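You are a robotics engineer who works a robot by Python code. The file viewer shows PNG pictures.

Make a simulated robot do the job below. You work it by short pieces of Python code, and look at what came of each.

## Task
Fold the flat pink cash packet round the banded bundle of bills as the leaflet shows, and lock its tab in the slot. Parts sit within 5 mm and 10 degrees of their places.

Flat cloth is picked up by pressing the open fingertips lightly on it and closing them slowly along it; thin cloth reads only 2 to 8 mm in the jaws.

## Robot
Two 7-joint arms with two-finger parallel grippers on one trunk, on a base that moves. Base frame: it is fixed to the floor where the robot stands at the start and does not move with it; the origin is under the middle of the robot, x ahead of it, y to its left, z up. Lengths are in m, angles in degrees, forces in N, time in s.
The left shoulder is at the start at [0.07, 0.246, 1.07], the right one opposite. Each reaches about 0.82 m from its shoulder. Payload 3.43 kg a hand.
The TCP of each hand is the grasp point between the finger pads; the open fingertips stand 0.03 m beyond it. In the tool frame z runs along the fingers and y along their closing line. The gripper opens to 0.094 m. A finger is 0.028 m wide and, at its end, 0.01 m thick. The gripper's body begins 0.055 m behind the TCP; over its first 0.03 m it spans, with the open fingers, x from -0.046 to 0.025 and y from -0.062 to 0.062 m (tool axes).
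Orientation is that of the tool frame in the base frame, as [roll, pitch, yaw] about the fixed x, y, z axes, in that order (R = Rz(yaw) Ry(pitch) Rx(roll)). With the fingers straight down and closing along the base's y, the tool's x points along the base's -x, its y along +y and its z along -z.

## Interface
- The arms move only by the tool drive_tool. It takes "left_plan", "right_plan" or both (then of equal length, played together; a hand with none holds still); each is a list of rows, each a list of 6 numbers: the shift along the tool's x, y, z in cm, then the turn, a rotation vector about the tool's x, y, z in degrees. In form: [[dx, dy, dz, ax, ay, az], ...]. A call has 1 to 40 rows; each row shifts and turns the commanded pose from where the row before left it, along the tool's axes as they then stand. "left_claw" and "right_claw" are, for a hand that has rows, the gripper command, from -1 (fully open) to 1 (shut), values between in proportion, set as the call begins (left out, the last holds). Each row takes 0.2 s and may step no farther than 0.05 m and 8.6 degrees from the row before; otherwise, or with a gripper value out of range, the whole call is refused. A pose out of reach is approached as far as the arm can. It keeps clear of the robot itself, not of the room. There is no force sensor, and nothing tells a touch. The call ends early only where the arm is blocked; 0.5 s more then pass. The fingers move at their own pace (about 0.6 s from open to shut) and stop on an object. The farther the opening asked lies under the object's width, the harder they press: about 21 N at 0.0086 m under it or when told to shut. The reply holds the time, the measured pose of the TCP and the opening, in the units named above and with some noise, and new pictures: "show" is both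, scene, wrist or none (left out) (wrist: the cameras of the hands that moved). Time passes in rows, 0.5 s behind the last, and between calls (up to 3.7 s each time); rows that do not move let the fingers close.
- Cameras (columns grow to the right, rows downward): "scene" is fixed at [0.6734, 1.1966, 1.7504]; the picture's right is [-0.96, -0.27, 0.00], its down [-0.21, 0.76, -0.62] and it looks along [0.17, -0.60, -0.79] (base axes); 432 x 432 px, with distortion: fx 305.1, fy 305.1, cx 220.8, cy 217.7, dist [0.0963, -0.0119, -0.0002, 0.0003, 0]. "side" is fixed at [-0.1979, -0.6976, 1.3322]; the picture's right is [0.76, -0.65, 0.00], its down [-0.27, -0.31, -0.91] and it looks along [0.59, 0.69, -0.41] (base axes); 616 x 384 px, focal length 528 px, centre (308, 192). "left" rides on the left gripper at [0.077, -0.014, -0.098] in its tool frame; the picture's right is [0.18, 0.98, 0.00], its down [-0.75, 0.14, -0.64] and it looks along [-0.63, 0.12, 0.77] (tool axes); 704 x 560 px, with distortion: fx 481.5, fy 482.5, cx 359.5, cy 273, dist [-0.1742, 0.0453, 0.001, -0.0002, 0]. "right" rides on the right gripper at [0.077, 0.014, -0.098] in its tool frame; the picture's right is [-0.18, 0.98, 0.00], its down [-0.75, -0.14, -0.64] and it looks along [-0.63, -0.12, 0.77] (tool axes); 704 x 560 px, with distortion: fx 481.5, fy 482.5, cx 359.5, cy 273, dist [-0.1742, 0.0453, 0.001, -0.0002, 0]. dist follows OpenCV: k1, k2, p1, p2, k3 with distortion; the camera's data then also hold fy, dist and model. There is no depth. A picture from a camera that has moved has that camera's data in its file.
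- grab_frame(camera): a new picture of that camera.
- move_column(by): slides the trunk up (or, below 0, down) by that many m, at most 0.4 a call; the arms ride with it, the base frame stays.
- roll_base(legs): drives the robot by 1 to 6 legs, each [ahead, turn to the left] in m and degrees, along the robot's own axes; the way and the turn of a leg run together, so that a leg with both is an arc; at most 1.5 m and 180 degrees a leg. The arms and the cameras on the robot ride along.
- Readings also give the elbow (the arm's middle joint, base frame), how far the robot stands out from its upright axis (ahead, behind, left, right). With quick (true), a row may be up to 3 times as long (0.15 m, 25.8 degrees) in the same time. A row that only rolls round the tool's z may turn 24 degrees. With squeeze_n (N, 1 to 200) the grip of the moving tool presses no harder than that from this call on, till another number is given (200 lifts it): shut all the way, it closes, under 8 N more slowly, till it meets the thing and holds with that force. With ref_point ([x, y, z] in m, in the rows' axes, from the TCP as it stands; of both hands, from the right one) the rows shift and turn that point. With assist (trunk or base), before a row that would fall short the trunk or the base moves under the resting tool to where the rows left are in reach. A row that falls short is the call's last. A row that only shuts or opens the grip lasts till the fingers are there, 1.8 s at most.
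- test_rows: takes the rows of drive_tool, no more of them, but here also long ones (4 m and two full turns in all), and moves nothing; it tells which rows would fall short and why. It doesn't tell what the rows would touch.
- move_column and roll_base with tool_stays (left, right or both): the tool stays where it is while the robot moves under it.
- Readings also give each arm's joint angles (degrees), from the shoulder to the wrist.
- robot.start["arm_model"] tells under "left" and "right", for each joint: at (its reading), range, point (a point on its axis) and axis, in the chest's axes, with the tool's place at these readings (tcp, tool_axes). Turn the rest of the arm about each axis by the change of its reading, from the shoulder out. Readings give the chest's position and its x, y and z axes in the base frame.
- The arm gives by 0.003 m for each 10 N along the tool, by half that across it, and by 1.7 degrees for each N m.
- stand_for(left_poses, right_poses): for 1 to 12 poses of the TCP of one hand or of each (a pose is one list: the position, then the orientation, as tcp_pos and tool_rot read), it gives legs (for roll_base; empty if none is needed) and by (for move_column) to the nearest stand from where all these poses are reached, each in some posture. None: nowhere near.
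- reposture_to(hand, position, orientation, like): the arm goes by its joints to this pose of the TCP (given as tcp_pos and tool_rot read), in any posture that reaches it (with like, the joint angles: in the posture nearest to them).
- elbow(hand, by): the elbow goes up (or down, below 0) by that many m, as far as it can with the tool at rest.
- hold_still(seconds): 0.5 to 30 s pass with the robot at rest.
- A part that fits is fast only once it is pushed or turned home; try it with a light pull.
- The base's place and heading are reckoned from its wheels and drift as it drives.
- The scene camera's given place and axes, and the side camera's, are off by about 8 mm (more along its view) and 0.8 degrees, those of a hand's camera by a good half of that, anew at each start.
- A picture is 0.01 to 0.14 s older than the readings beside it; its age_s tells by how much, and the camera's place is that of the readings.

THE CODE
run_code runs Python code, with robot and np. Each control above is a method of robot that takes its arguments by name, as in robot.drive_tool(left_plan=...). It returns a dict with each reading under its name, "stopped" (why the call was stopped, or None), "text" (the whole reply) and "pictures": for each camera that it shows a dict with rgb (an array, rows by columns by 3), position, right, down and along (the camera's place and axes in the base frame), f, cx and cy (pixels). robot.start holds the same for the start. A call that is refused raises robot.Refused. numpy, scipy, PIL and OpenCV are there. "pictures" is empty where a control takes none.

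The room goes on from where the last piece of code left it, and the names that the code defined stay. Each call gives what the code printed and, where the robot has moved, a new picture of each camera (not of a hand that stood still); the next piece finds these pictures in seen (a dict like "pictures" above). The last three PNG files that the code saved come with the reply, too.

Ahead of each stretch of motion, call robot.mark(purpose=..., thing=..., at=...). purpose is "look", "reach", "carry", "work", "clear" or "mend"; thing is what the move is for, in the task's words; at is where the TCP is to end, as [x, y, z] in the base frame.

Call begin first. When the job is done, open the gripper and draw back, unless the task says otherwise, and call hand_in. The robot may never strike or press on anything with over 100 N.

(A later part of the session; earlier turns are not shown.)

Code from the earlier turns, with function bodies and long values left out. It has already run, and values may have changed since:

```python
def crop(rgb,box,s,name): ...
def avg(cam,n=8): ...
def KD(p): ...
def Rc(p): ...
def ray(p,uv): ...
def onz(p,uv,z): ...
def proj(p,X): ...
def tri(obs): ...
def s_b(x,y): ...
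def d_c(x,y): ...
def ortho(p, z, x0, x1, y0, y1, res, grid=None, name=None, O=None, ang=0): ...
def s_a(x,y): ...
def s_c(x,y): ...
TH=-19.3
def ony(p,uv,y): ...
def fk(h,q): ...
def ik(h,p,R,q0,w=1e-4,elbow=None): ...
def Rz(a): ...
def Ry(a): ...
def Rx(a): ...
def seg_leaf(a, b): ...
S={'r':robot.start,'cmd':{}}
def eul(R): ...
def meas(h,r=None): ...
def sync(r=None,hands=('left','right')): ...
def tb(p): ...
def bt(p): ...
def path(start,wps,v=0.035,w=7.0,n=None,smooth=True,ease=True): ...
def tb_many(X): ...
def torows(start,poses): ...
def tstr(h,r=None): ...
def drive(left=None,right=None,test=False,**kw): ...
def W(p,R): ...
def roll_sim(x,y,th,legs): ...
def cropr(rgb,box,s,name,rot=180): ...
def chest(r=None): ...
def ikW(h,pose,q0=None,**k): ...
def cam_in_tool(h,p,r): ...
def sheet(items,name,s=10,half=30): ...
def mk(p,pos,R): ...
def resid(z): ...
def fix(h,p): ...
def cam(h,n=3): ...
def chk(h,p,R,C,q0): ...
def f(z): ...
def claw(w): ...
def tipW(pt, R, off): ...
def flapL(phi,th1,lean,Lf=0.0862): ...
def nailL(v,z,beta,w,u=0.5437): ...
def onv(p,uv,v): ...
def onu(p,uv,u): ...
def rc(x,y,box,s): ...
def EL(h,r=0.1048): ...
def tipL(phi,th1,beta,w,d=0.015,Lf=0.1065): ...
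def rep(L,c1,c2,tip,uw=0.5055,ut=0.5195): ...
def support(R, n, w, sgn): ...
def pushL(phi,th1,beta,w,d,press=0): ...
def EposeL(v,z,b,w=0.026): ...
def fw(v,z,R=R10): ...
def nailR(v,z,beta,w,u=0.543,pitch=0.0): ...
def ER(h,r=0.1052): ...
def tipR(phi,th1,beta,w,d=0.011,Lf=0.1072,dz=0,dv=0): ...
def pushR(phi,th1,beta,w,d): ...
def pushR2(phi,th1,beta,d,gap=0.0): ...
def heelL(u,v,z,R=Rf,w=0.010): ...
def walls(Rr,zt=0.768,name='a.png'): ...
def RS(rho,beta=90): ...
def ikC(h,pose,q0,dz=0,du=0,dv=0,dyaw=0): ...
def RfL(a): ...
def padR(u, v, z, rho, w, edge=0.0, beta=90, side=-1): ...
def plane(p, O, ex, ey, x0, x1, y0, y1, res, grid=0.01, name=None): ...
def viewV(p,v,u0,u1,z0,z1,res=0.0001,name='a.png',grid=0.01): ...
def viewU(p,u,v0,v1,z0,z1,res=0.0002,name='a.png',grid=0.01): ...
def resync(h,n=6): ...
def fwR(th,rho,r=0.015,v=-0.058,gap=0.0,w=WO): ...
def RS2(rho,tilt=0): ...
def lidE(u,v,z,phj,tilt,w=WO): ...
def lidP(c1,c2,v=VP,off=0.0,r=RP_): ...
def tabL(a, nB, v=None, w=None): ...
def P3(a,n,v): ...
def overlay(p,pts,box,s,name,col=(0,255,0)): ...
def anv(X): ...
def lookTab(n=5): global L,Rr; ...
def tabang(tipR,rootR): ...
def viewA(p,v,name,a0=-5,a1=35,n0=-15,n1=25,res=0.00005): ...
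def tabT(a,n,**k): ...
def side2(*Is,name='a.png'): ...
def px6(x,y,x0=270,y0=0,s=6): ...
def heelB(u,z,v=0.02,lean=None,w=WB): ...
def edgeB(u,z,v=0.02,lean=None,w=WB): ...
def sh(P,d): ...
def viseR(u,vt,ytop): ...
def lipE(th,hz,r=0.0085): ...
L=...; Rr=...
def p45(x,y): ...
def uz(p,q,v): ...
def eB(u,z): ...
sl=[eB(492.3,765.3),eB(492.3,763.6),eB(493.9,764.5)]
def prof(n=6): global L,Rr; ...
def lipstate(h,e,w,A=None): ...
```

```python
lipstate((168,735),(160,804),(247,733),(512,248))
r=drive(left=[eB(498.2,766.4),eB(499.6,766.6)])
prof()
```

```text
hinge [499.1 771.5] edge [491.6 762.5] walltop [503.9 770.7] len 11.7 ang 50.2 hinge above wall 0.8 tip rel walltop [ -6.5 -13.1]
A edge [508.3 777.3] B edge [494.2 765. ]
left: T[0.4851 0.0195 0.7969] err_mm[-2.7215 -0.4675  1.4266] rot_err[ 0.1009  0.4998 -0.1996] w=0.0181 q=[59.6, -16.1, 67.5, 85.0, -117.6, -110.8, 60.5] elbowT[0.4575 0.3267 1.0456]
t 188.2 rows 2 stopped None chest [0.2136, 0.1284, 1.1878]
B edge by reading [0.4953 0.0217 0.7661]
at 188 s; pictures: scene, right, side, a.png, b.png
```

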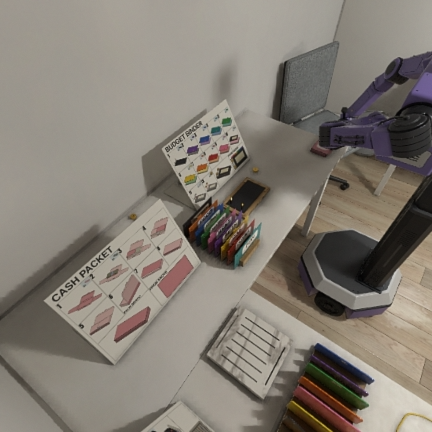

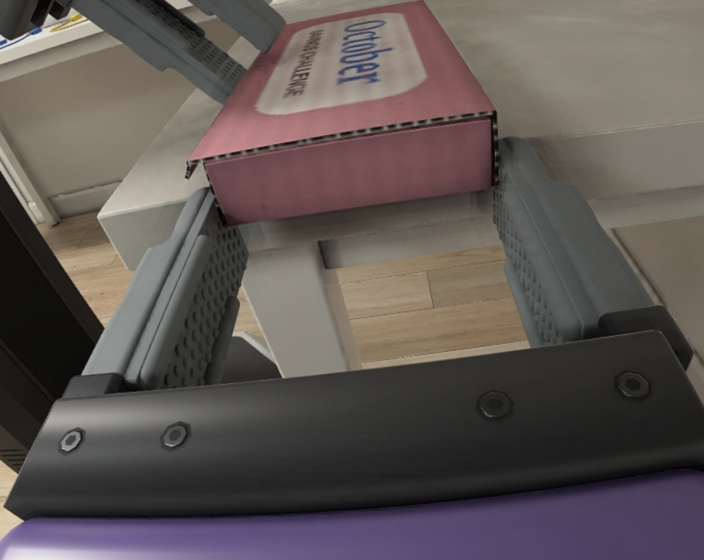

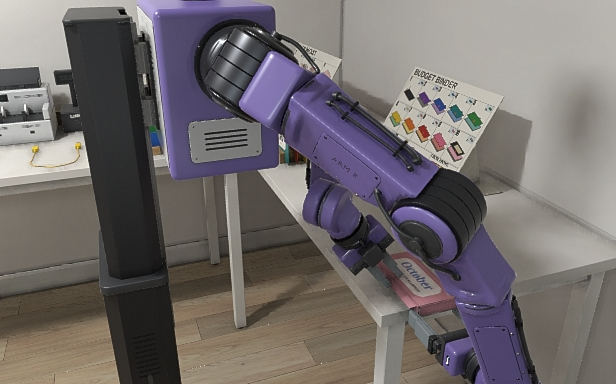

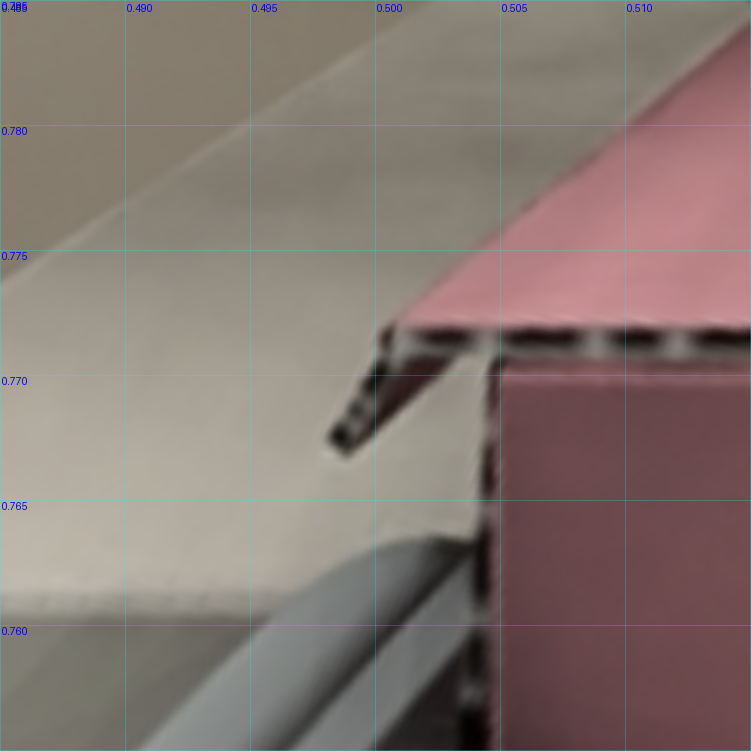

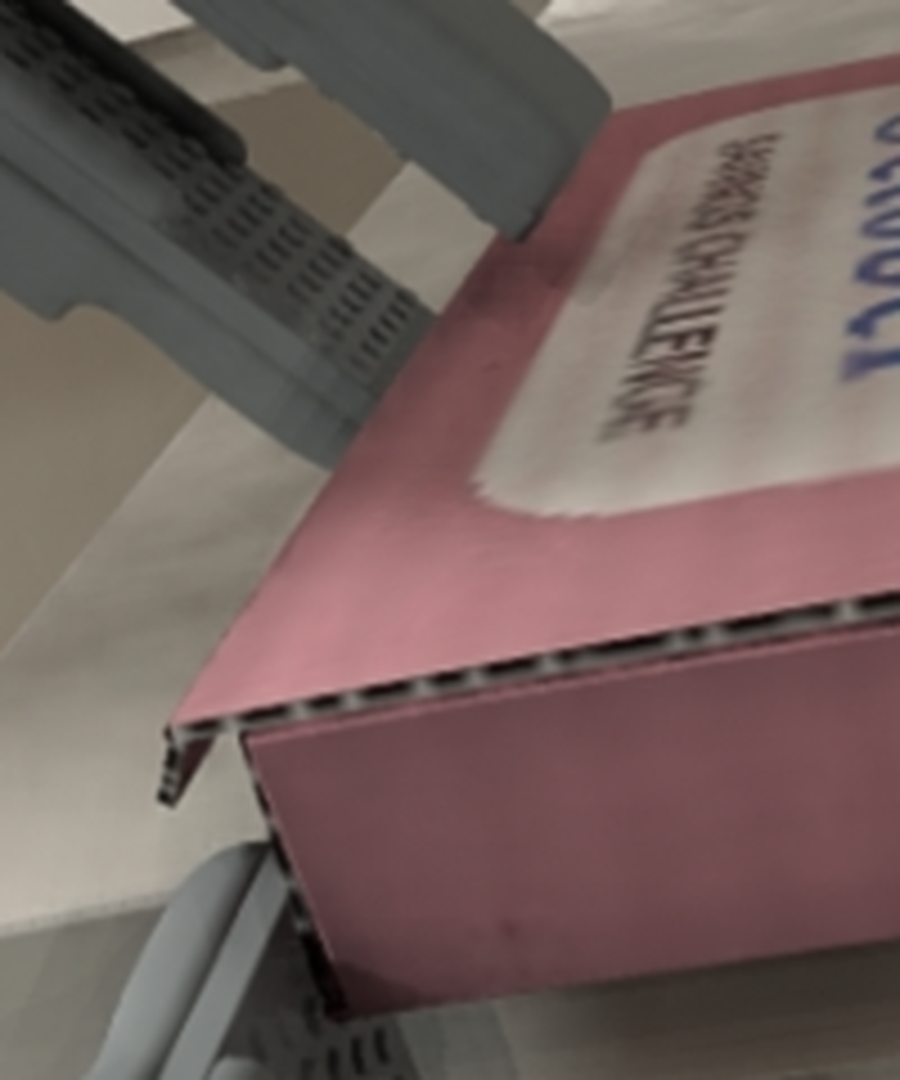

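```python
lipstate((173,733),(167,803),(247,733),(523,240))
r=drive(left=[eB(501.4,767.2),eB(503.1,768.0)])
prof()
```

```text
hinge [500.8 771.5] edge [493.4 762.4] walltop [505.2 770.5] len 11.7 ang 50.9 hinge above wall 1.0 tip rel walltop [ -5.9 -12.9]
A edge [511.2 777.6] B edge [497.1 765.3]
left: T[0.4878 0.0193 0.7969] err_mm[-3.4984 -0.6794  0.0266] rot_err[ 0.2016  0.5995 -0.2989] w=0.0186 q=[60.0, -15.9, 67.7, 85.0, -117.5, -110.3, 60.0] elbowT[0.4592 0.3288 1.0424]
t 188.9 rows 2 stopped None chest [0.2138, 0.1283, 1.1878]
B edge by reading [0.4994 0.0199 0.7667]
at 189 s; pictures: scene, right, left, side, a.png, b.png
```

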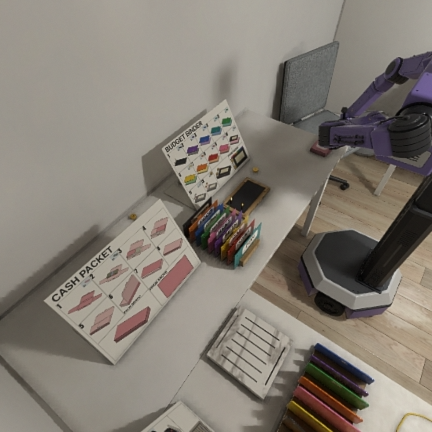

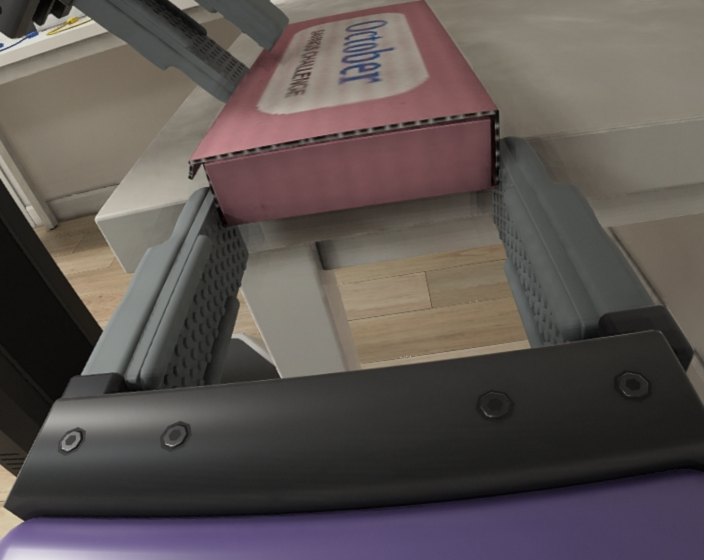

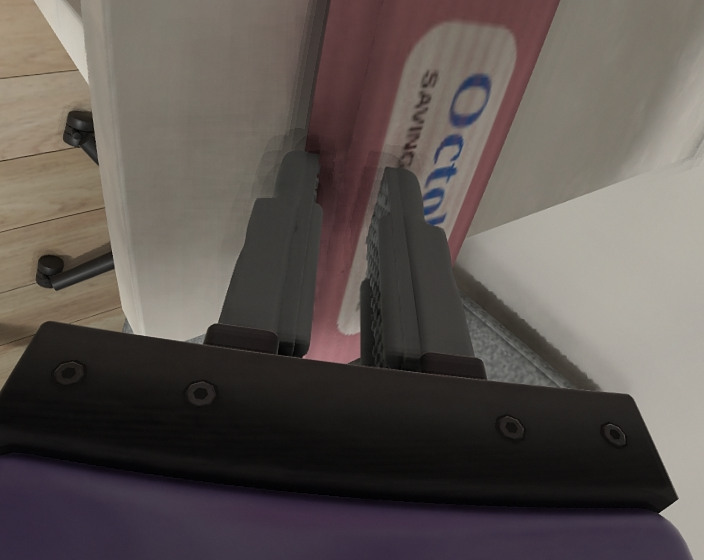

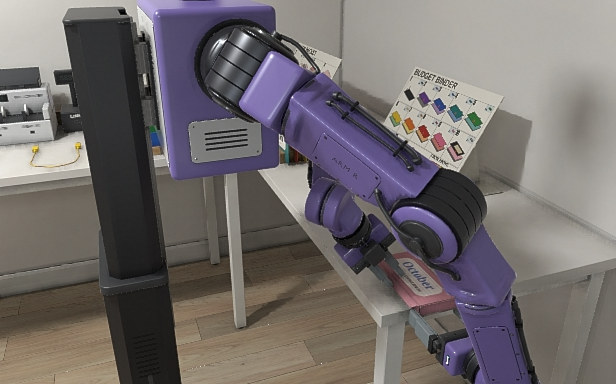

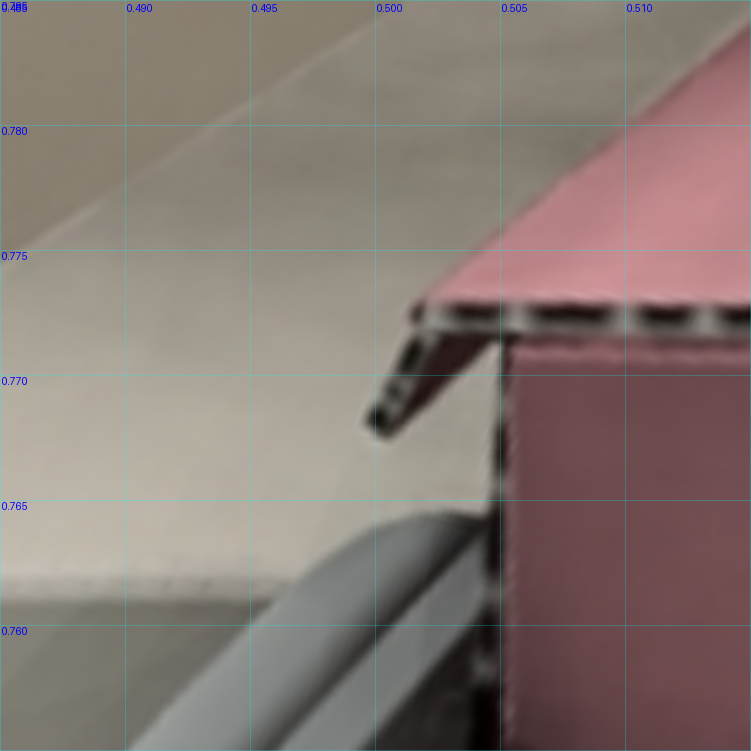

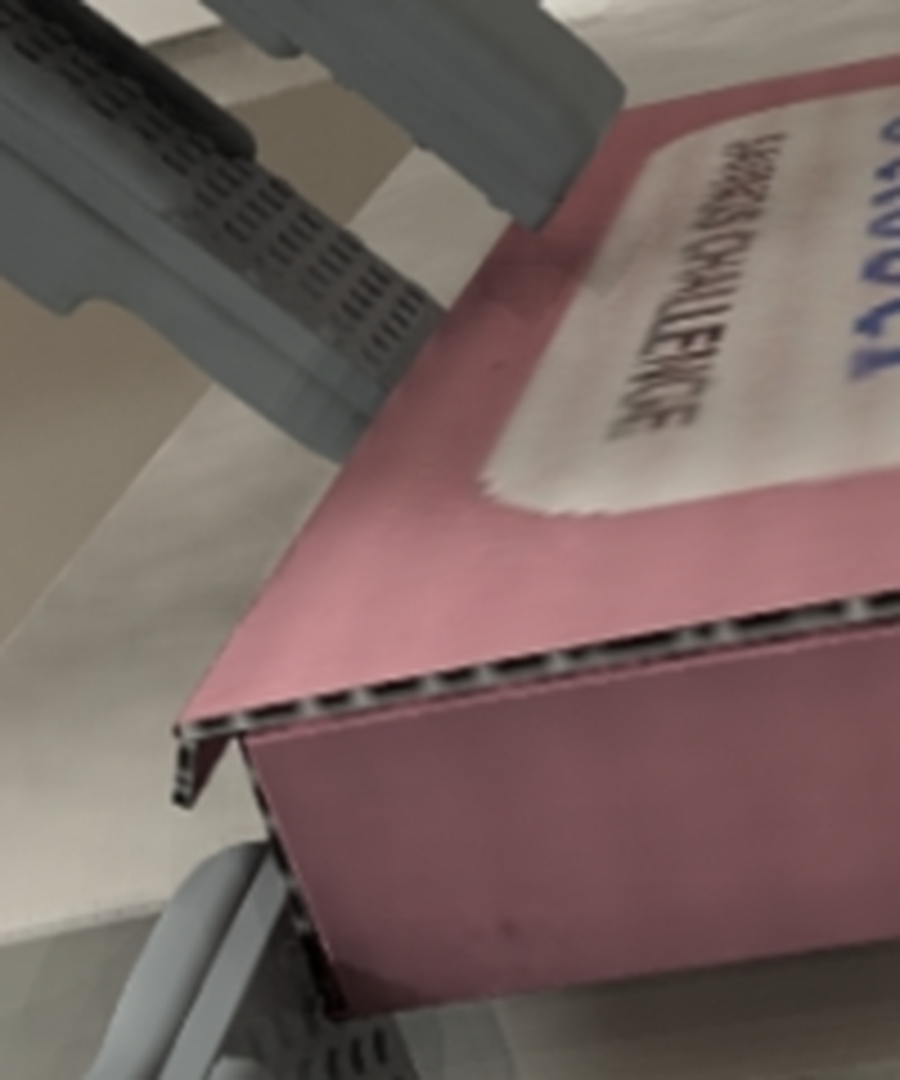

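```python
lipstate((182,733),(182,806),(246,733),(537,232))
r=drive(left=[eB(503.9,769.3),eB(504.8,770.5)])
prof()
```

```text
hinge [501.9 772.3] edge [495.1 763. ] walltop [505.7 771.5] len 11.5 ang 53.8 hinge above wall 0.8 tip rel walltop [ -4.5 -13. ]
A edge [514.  778.9] B edge [499.9 766.6]
left: T[0.4895 0.0184 0.7998] err_mm[-3.5087 -1.5711  0.4266] rot_err[ 0.1021  0.5996 -0.3995] w=0.0182 q=[60.4, -15.8, 68.1, 85.3, -117.2, -110.4, 59.9] elbowT[0.4607 0.3311 1.0478]
t 189.8 rows 2 stopped None chest [0.2138, 0.1284, 1.1878]
B edge by reading [0.5    0.0206 0.7699]
at 190 s; pictures: scene, right, left, side, a.png, b.png
```

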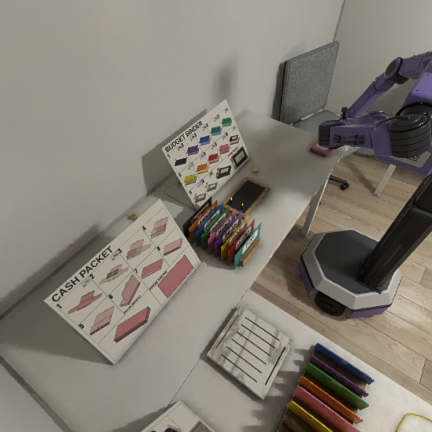

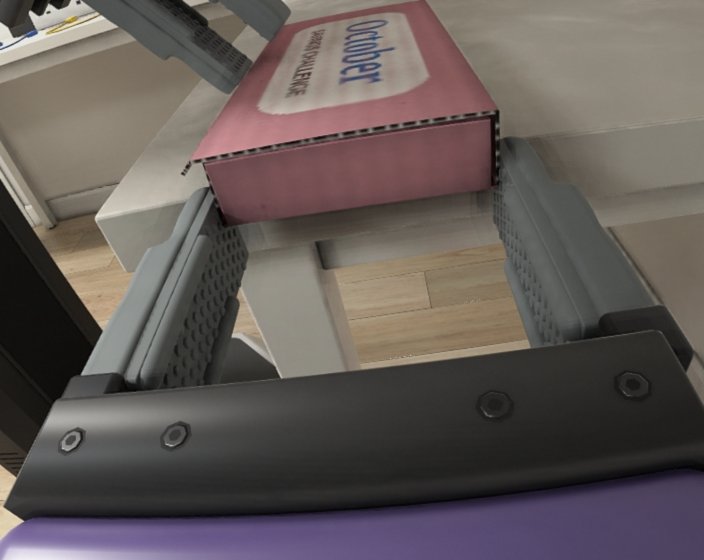

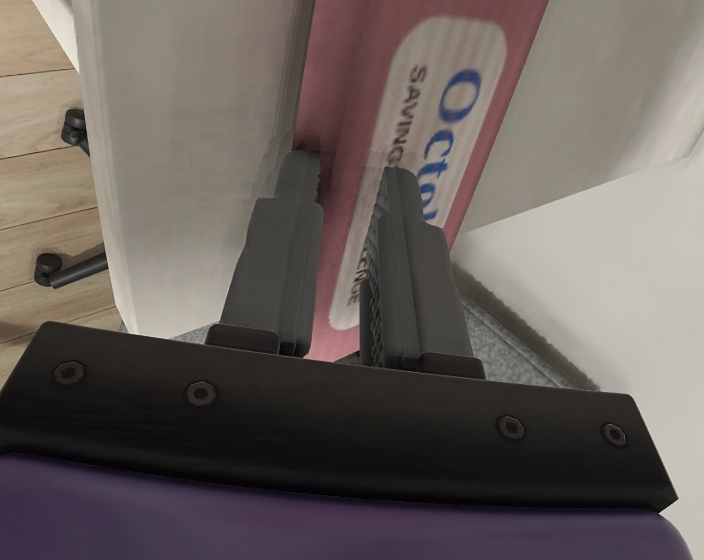

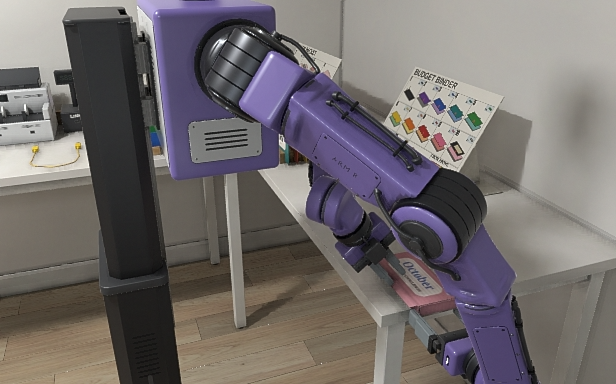

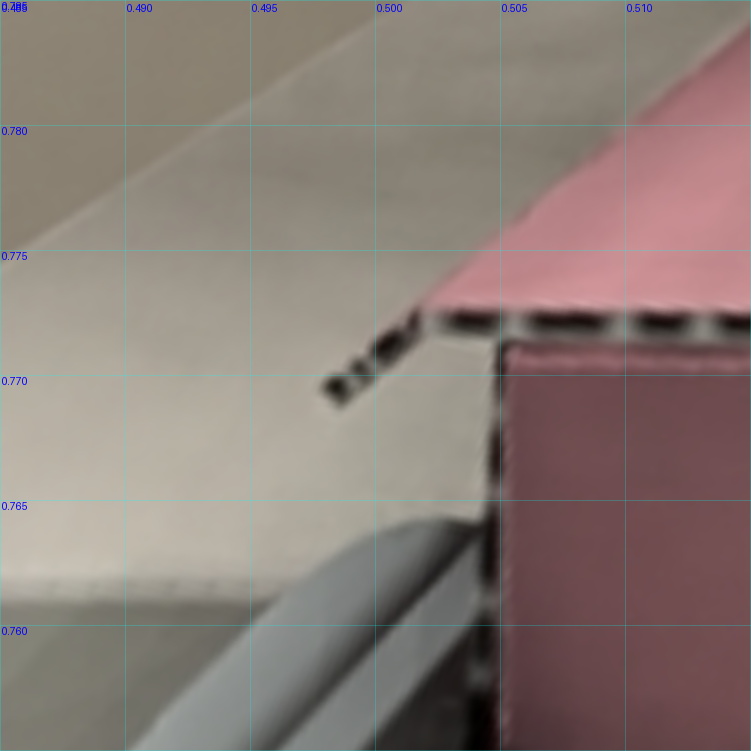

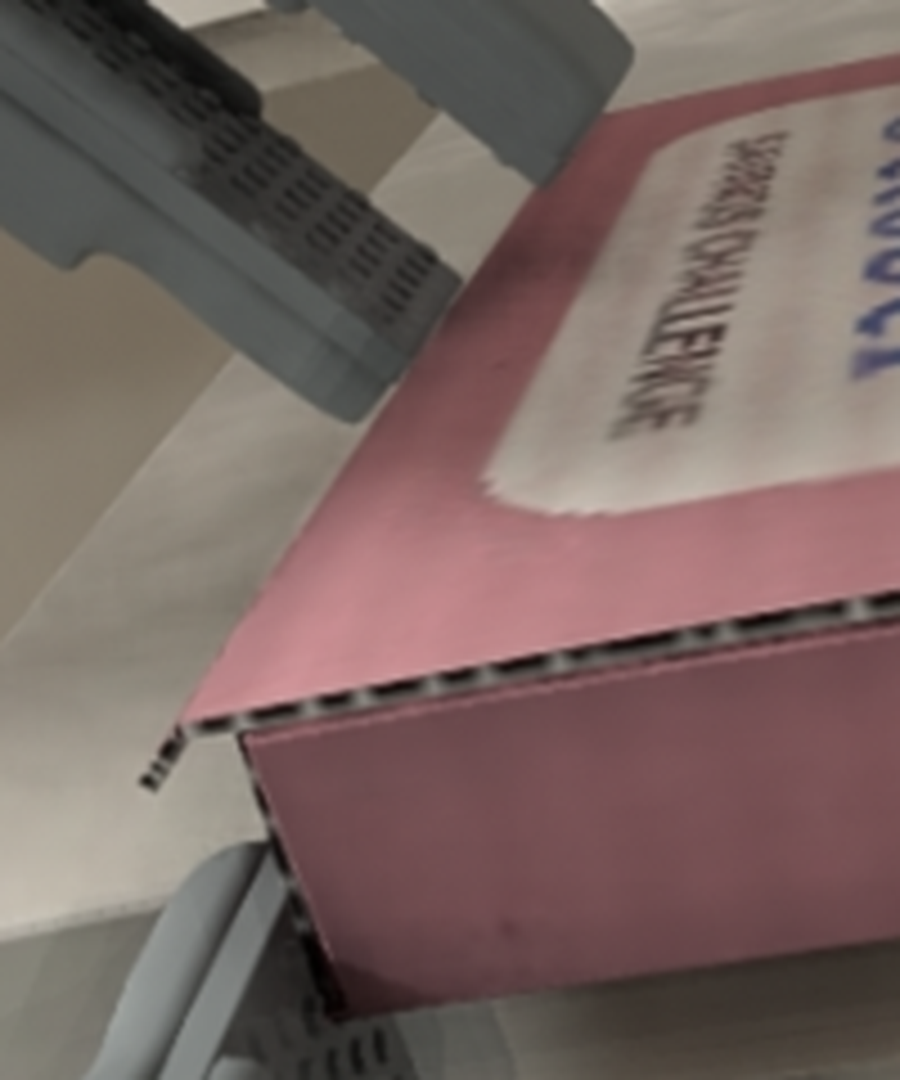

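```python
robot.mark(purpose='mend',thing='lip and tab of the cash packet',at=[float(x) for x in eB(500.5,763.0)[0]])
r=drive(left=[eB(502.0,767.0),eB(500.5,764.3),eB(500.5,763.0)])
prof()
```

```text
left: T[0.4864 0.0203 0.797 ] err_mm[-2.3049  0.3114  5.1266] rot_err[-0.2     0.0003 -0.2   ] w=0.0172 q=[60.0, -16.1, 67.0, 84.9, -118.0, -110.0, 60.6] elbowT[0.4602 0.329  1.0439]
t 190.7 rows 3 stopped None chest [0.2136, 0.1285, 1.1878]
B edge by reading [0.498  0.0218 0.7648]
at 191 s; pictures: scene, right, left, side, a.png, b.png
```

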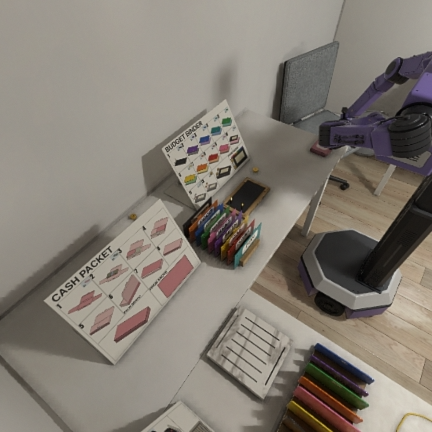

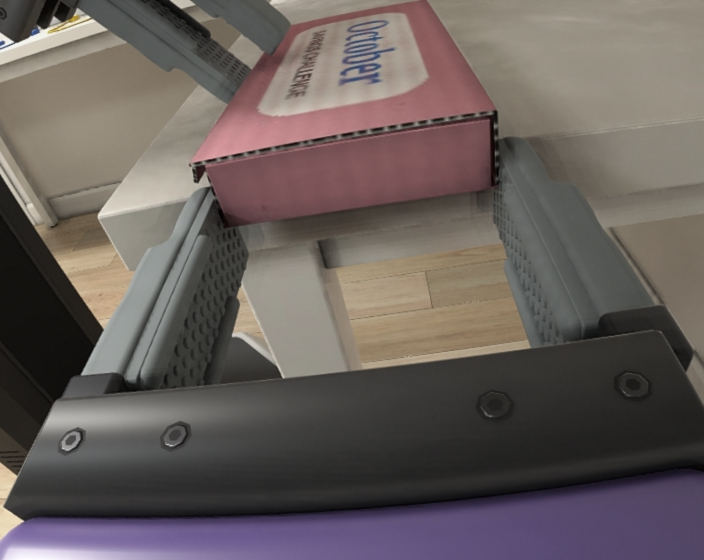

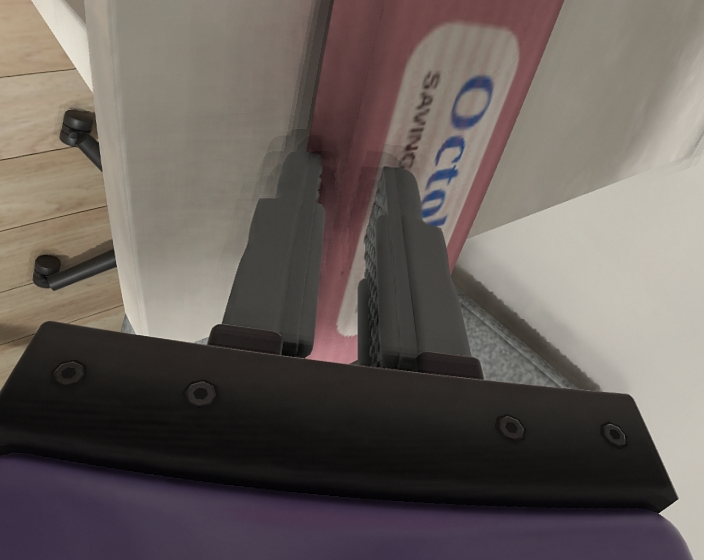

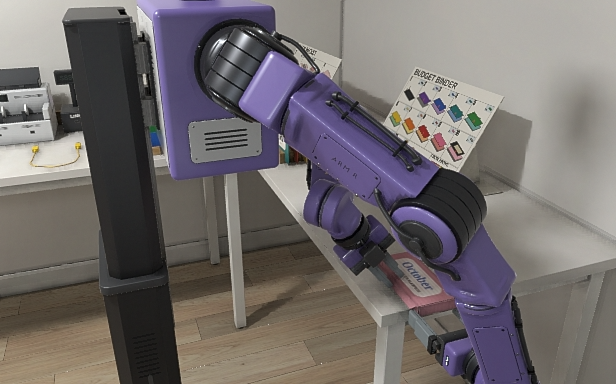

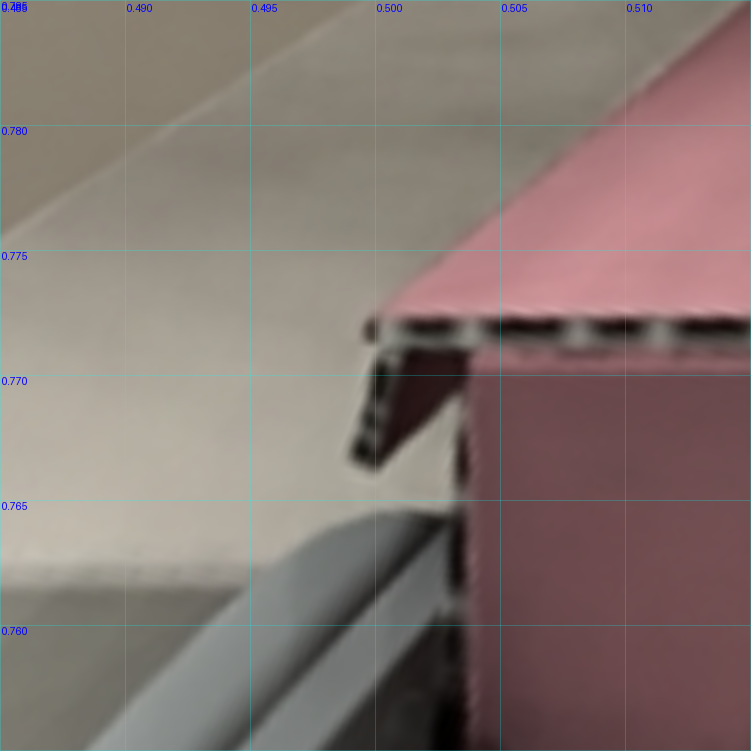

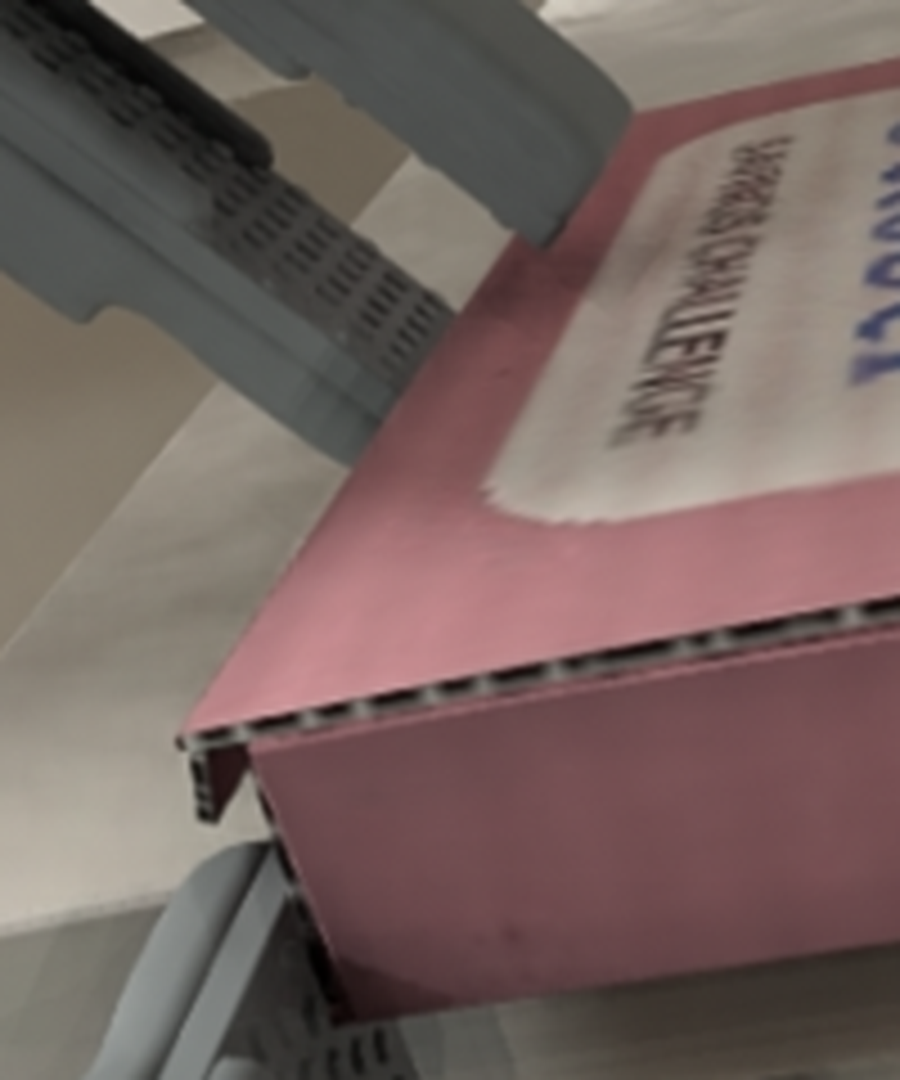

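```python
lipstate((187,744),(208,821),(252,748),(545,248))
print('hinge at finger', uz(Rr,p45(405,395),0.0062))
print(bt(Rr['position']))
crop(L['rgb'],(230,60,420,260),5,'a.png')
ortho(L,0.7725,0.47,0.60,-0.02,0.11,0.00015,0.01,'b.png',ang=TH)
```

```text
hinge [500.2 771.7] edge [494.6 761.6] walltop [504.  770.6] len 11.5 ang 61.0 hinge above wall 1.1 tip rel walltop [ -2.8 -12.7]
A edge [512.3 777.7] B edge [498.2 765.4]
hinge at finger [496.2 767.6]
[ 0.5538 -0.1888  0.82  ]
at 191 s; pictures: a.png, b.png
```

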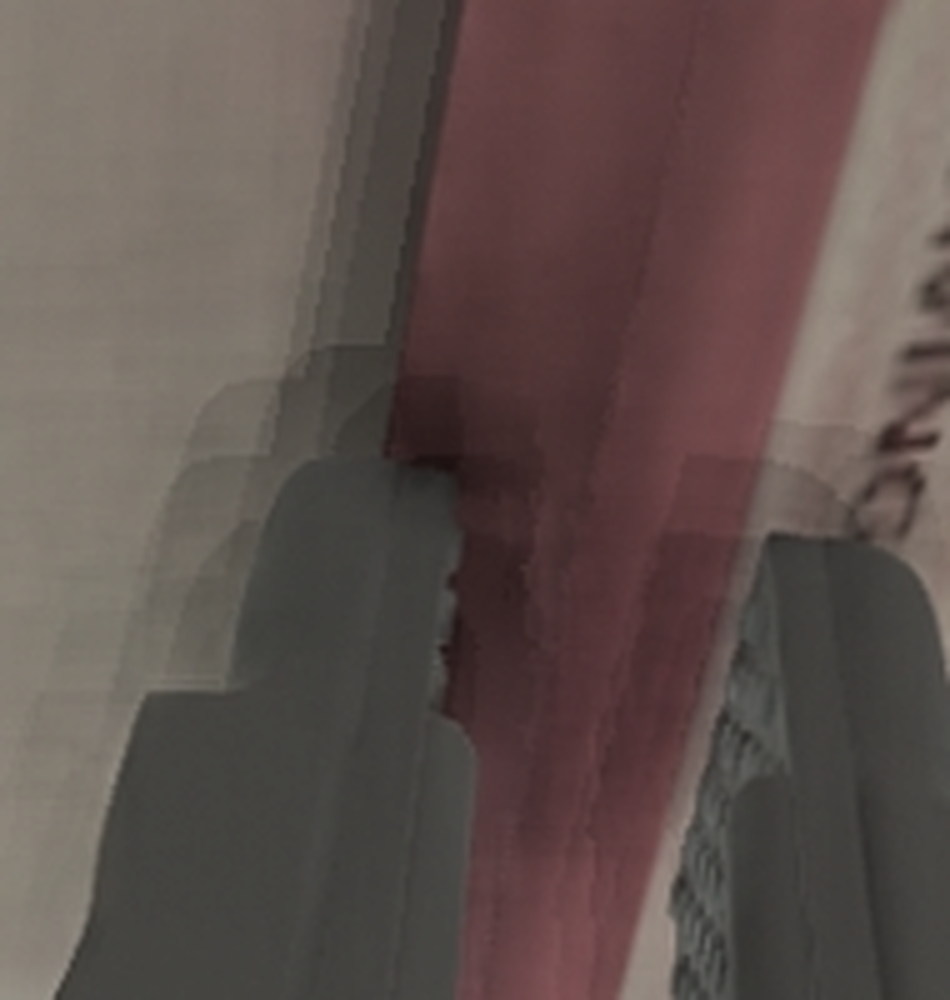

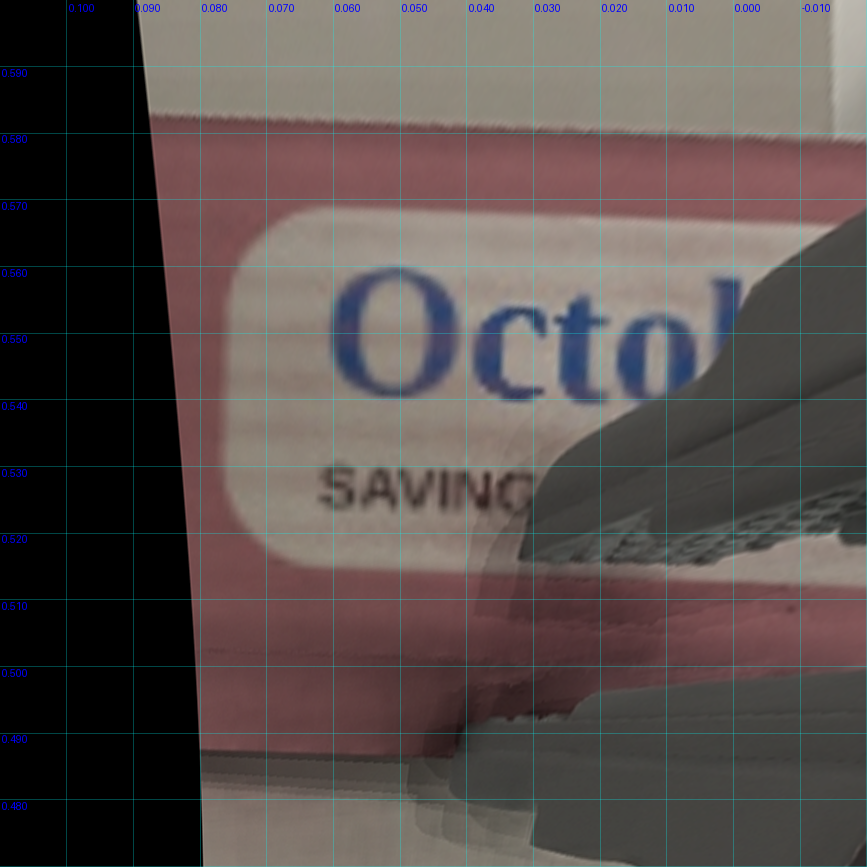

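```python
robot.mark(purpose='work',thing='lock the tab in the slot',at=[float(x) for x in eB(507.5,767.0)[0]])
r=drive(left=[eB(503.0,764.0),eB(505.3,765.4),eB(507.5,767.0)])
prof(); print(S['r']['right_width'])
```

```text
left: T[0.4908 0.0205 0.7959] err_mm[-4.9113  0.4726  0.0266] rot_err[ 0.2018  0.6995 -0.2988] w=0.0188 q=[60.6, -16.0, 67.4, 84.6, -117.4, -109.3, 59.6] elbowT[0.4592 0.3271 1.0435]
t 191.9 rows 3 stopped None chest [0.2138, 0.1283, 1.1877]
B edge by reading [0.5003 0.0213 0.7652]
0.0804
at 192 s; pictures: scene, right, left, side, a.png, b.png
```

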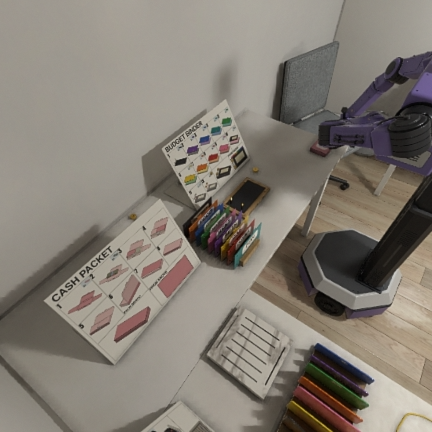

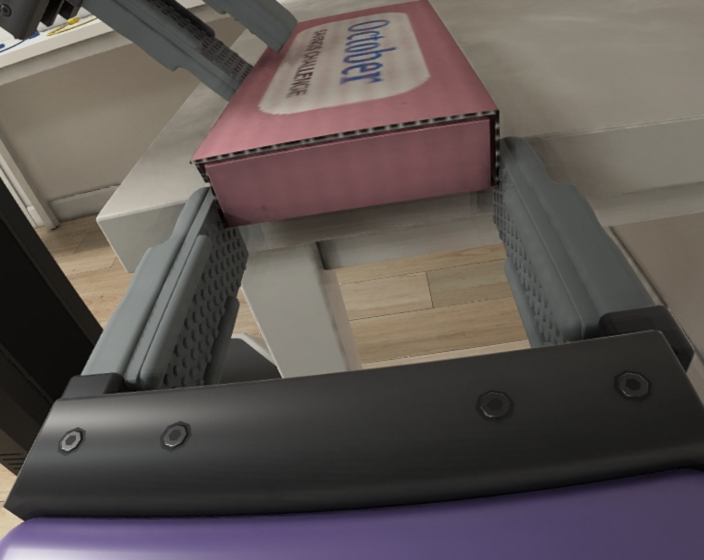

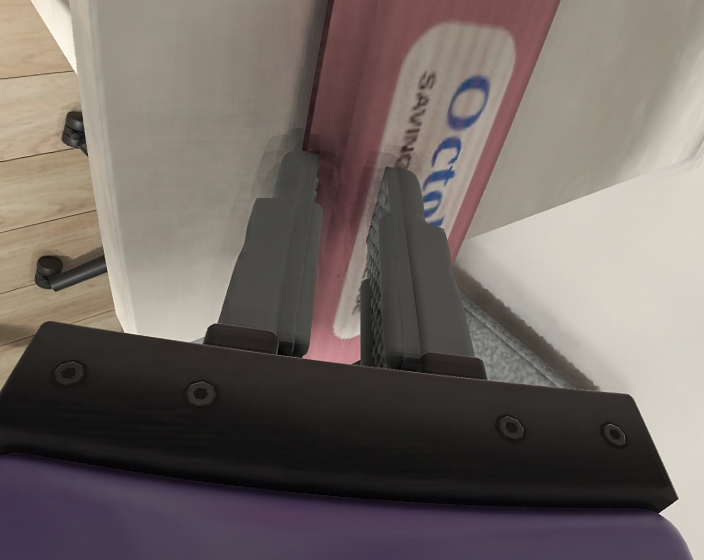

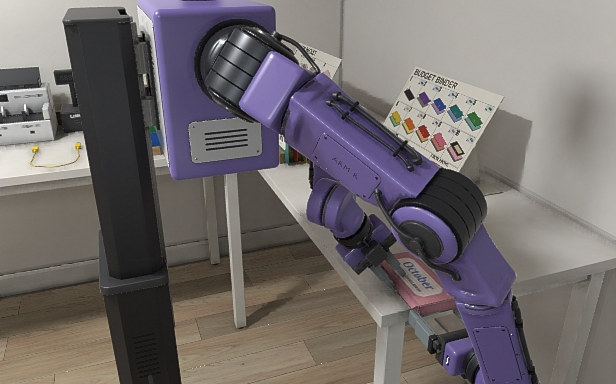

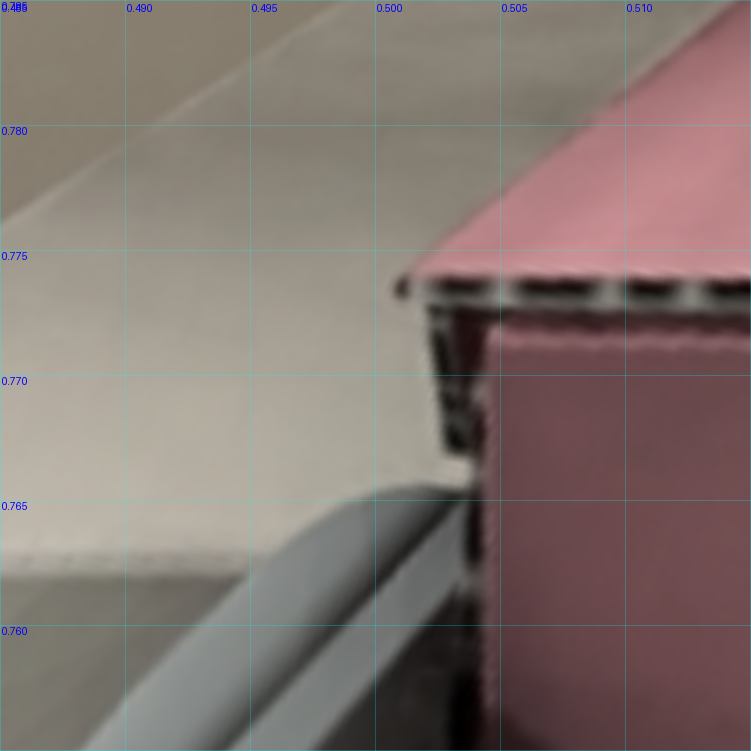

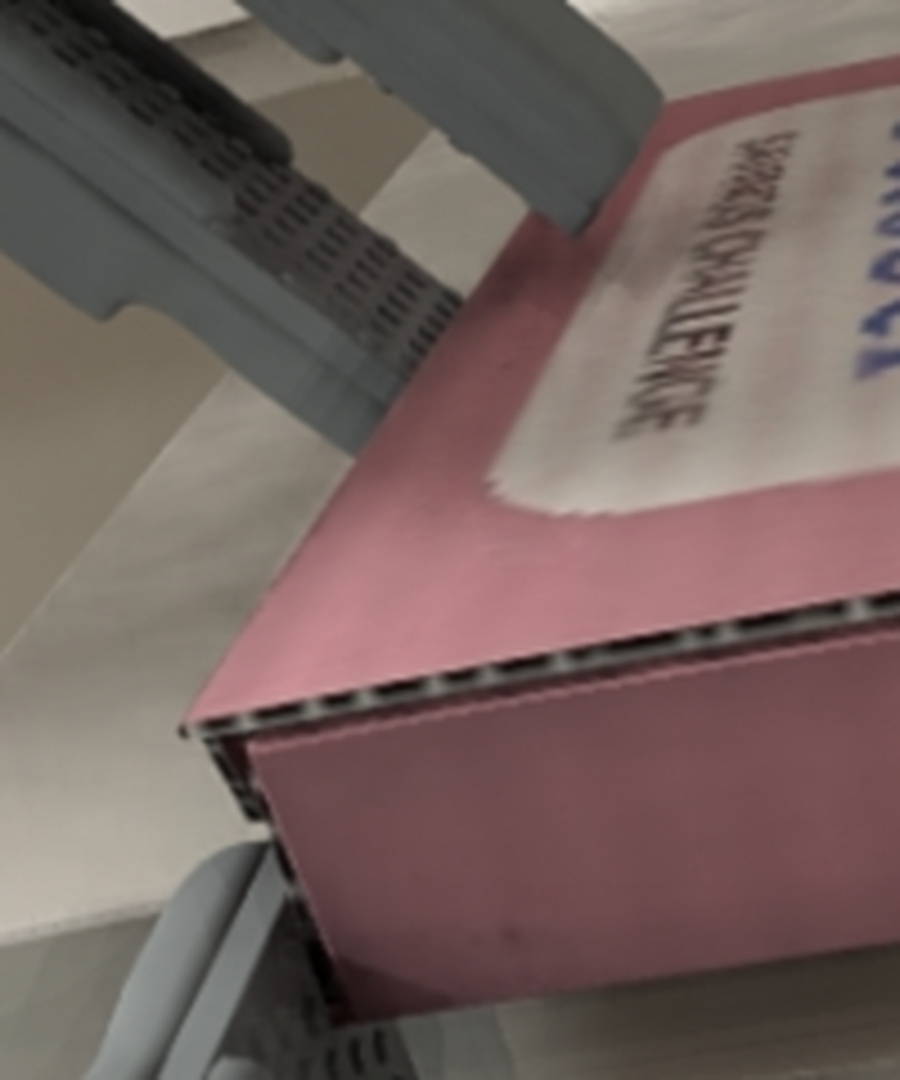

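```python
lipstate((192,734),(253,819),(254,745),(580,237))
robot.mark(purpose='work',thing='lock the tab in the slot',at=[float(x) for x in eB(512.5,767.6)[0]])
r=drive(left=[eB(510.0,767.3),eB(512.5,767.6)])
prof(); print(S['r']['right_width'])
```

```text
hinge [501.6 773.3] edge [498.4 762.2] walltop [505.  771.8] len 11.6 ang 73.9 hinge above wall 1.5 tip rel walltop [  0.7 -11.7]
A edge [516.6 779. ] B edge [502.5 766.7]
left: T[0.496  0.0203 0.7972] err_mm[-4.7531  0.2659  0.7266] rot_err[ 0.0031  0.9    -0.4   ] w=0.0191 q=[61.1, -15.8, 67.6, 84.5, -117.2, -108.5, 58.7] elbowT[0.4606 0.3298 1.0477]
t 192.7 rows 2 stopped None chest [0.2139, 0.1282, 1.1878]
B edge by reading [0.5069 0.0218 0.7671]
0.0807
at 193 s; pictures: scene, right, left, side, a.png, b.png
```

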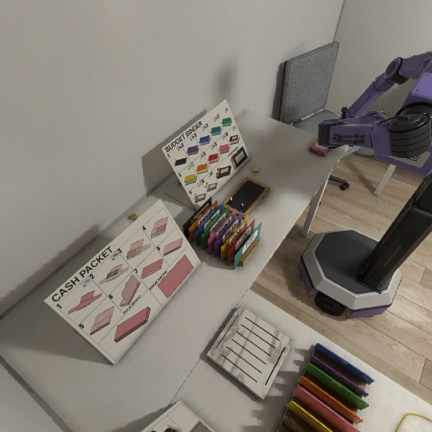

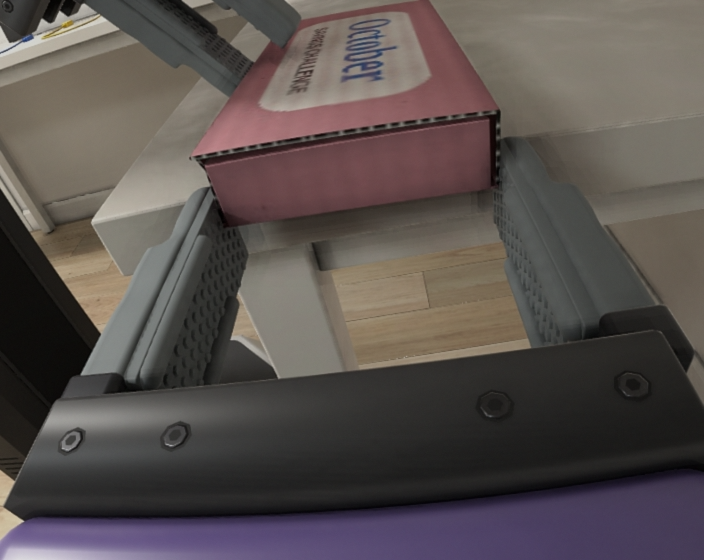

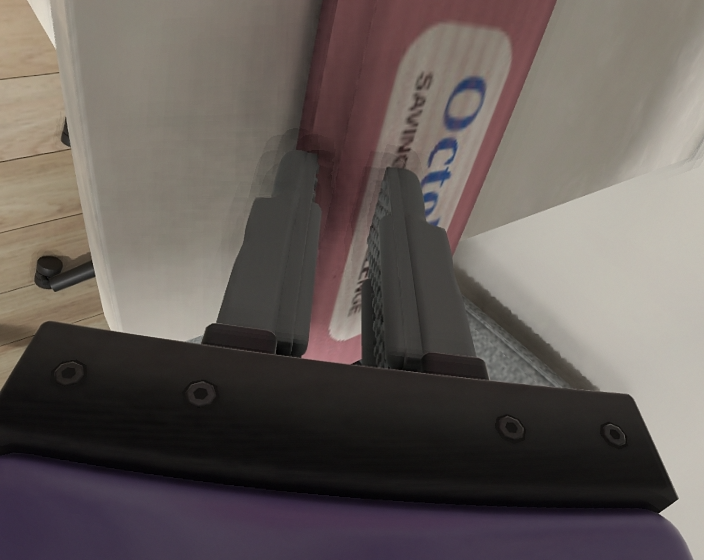

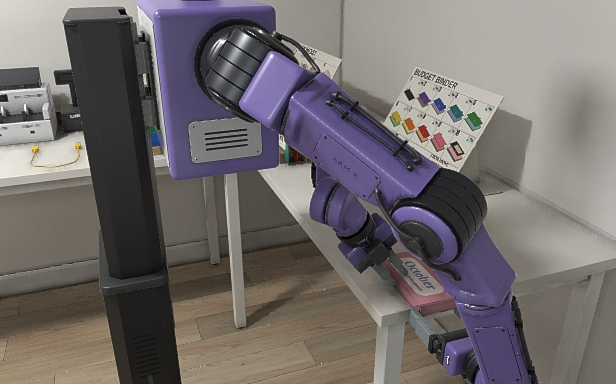

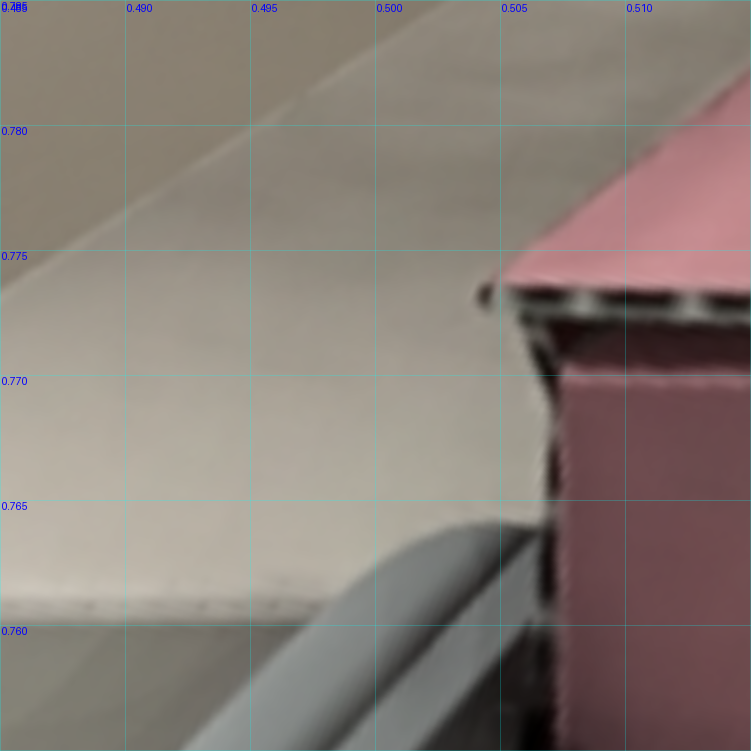

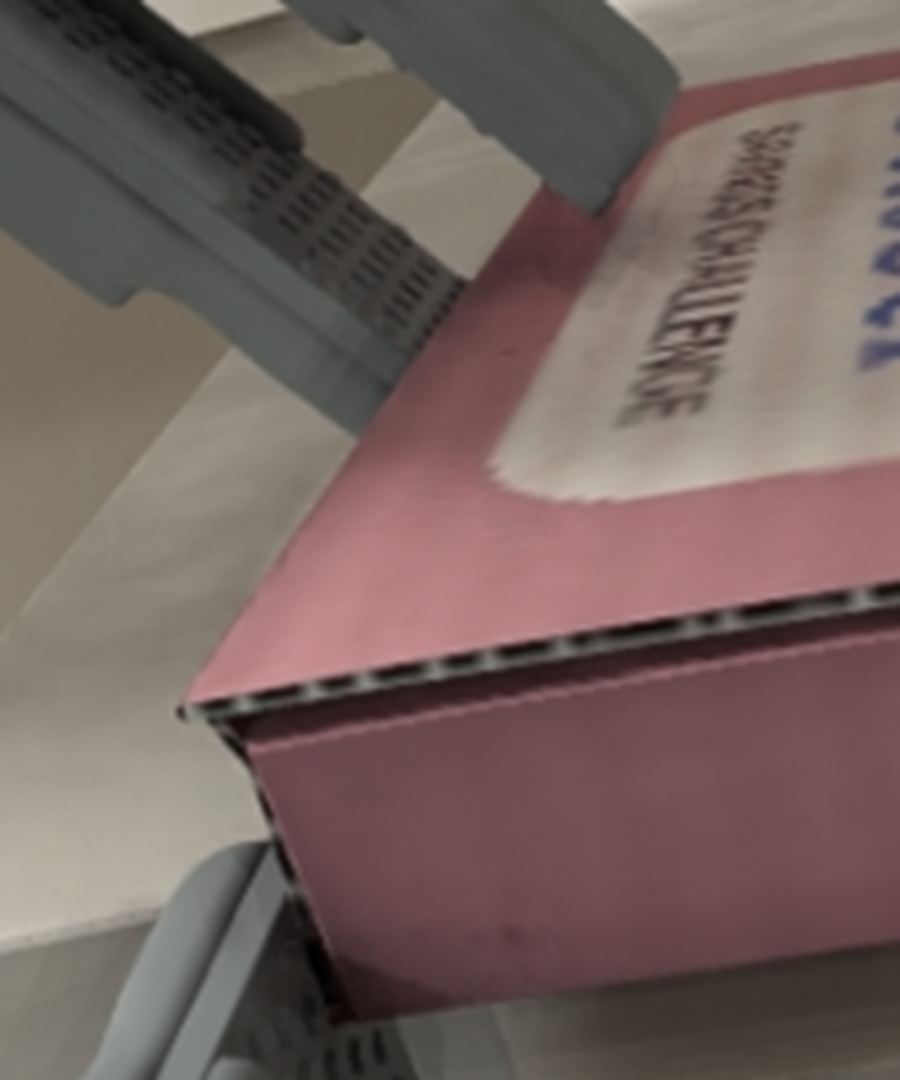

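```python
robot.mark(purpose='work',thing='lock the tab in the slot',at=[float(x) for x in eB(515.5,765.6)[0]])
r=drive(left=[eB(514.2,766.6),eB(515.5,765.6)])
prof(); print(S['r']['right_width'])
viewV(Rr,-0.0735,0.49,0.60,0.745,0.785,0.0001,'c.png')
```

```text
left: T[0.4973 0.0202 0.7959] err_mm[-6.4553  0.1906  1.4266] rot_err[ 0.2016  0.8996 -0.1984] w=0.0192 q=[60.4, -15.5, 68.2, 83.9, -118.0, -108.2, 57.6] elbowT[0.4579 0.3299 1.0412]
t 193.4 rows 2 stopped None chest [0.2138, 0.1283, 1.1876]
B edge by reading [0.5079 0.0214 0.7638]
0.0807
at 193 s; pictures: scene, right, side, a.png, b.png, c.png
```

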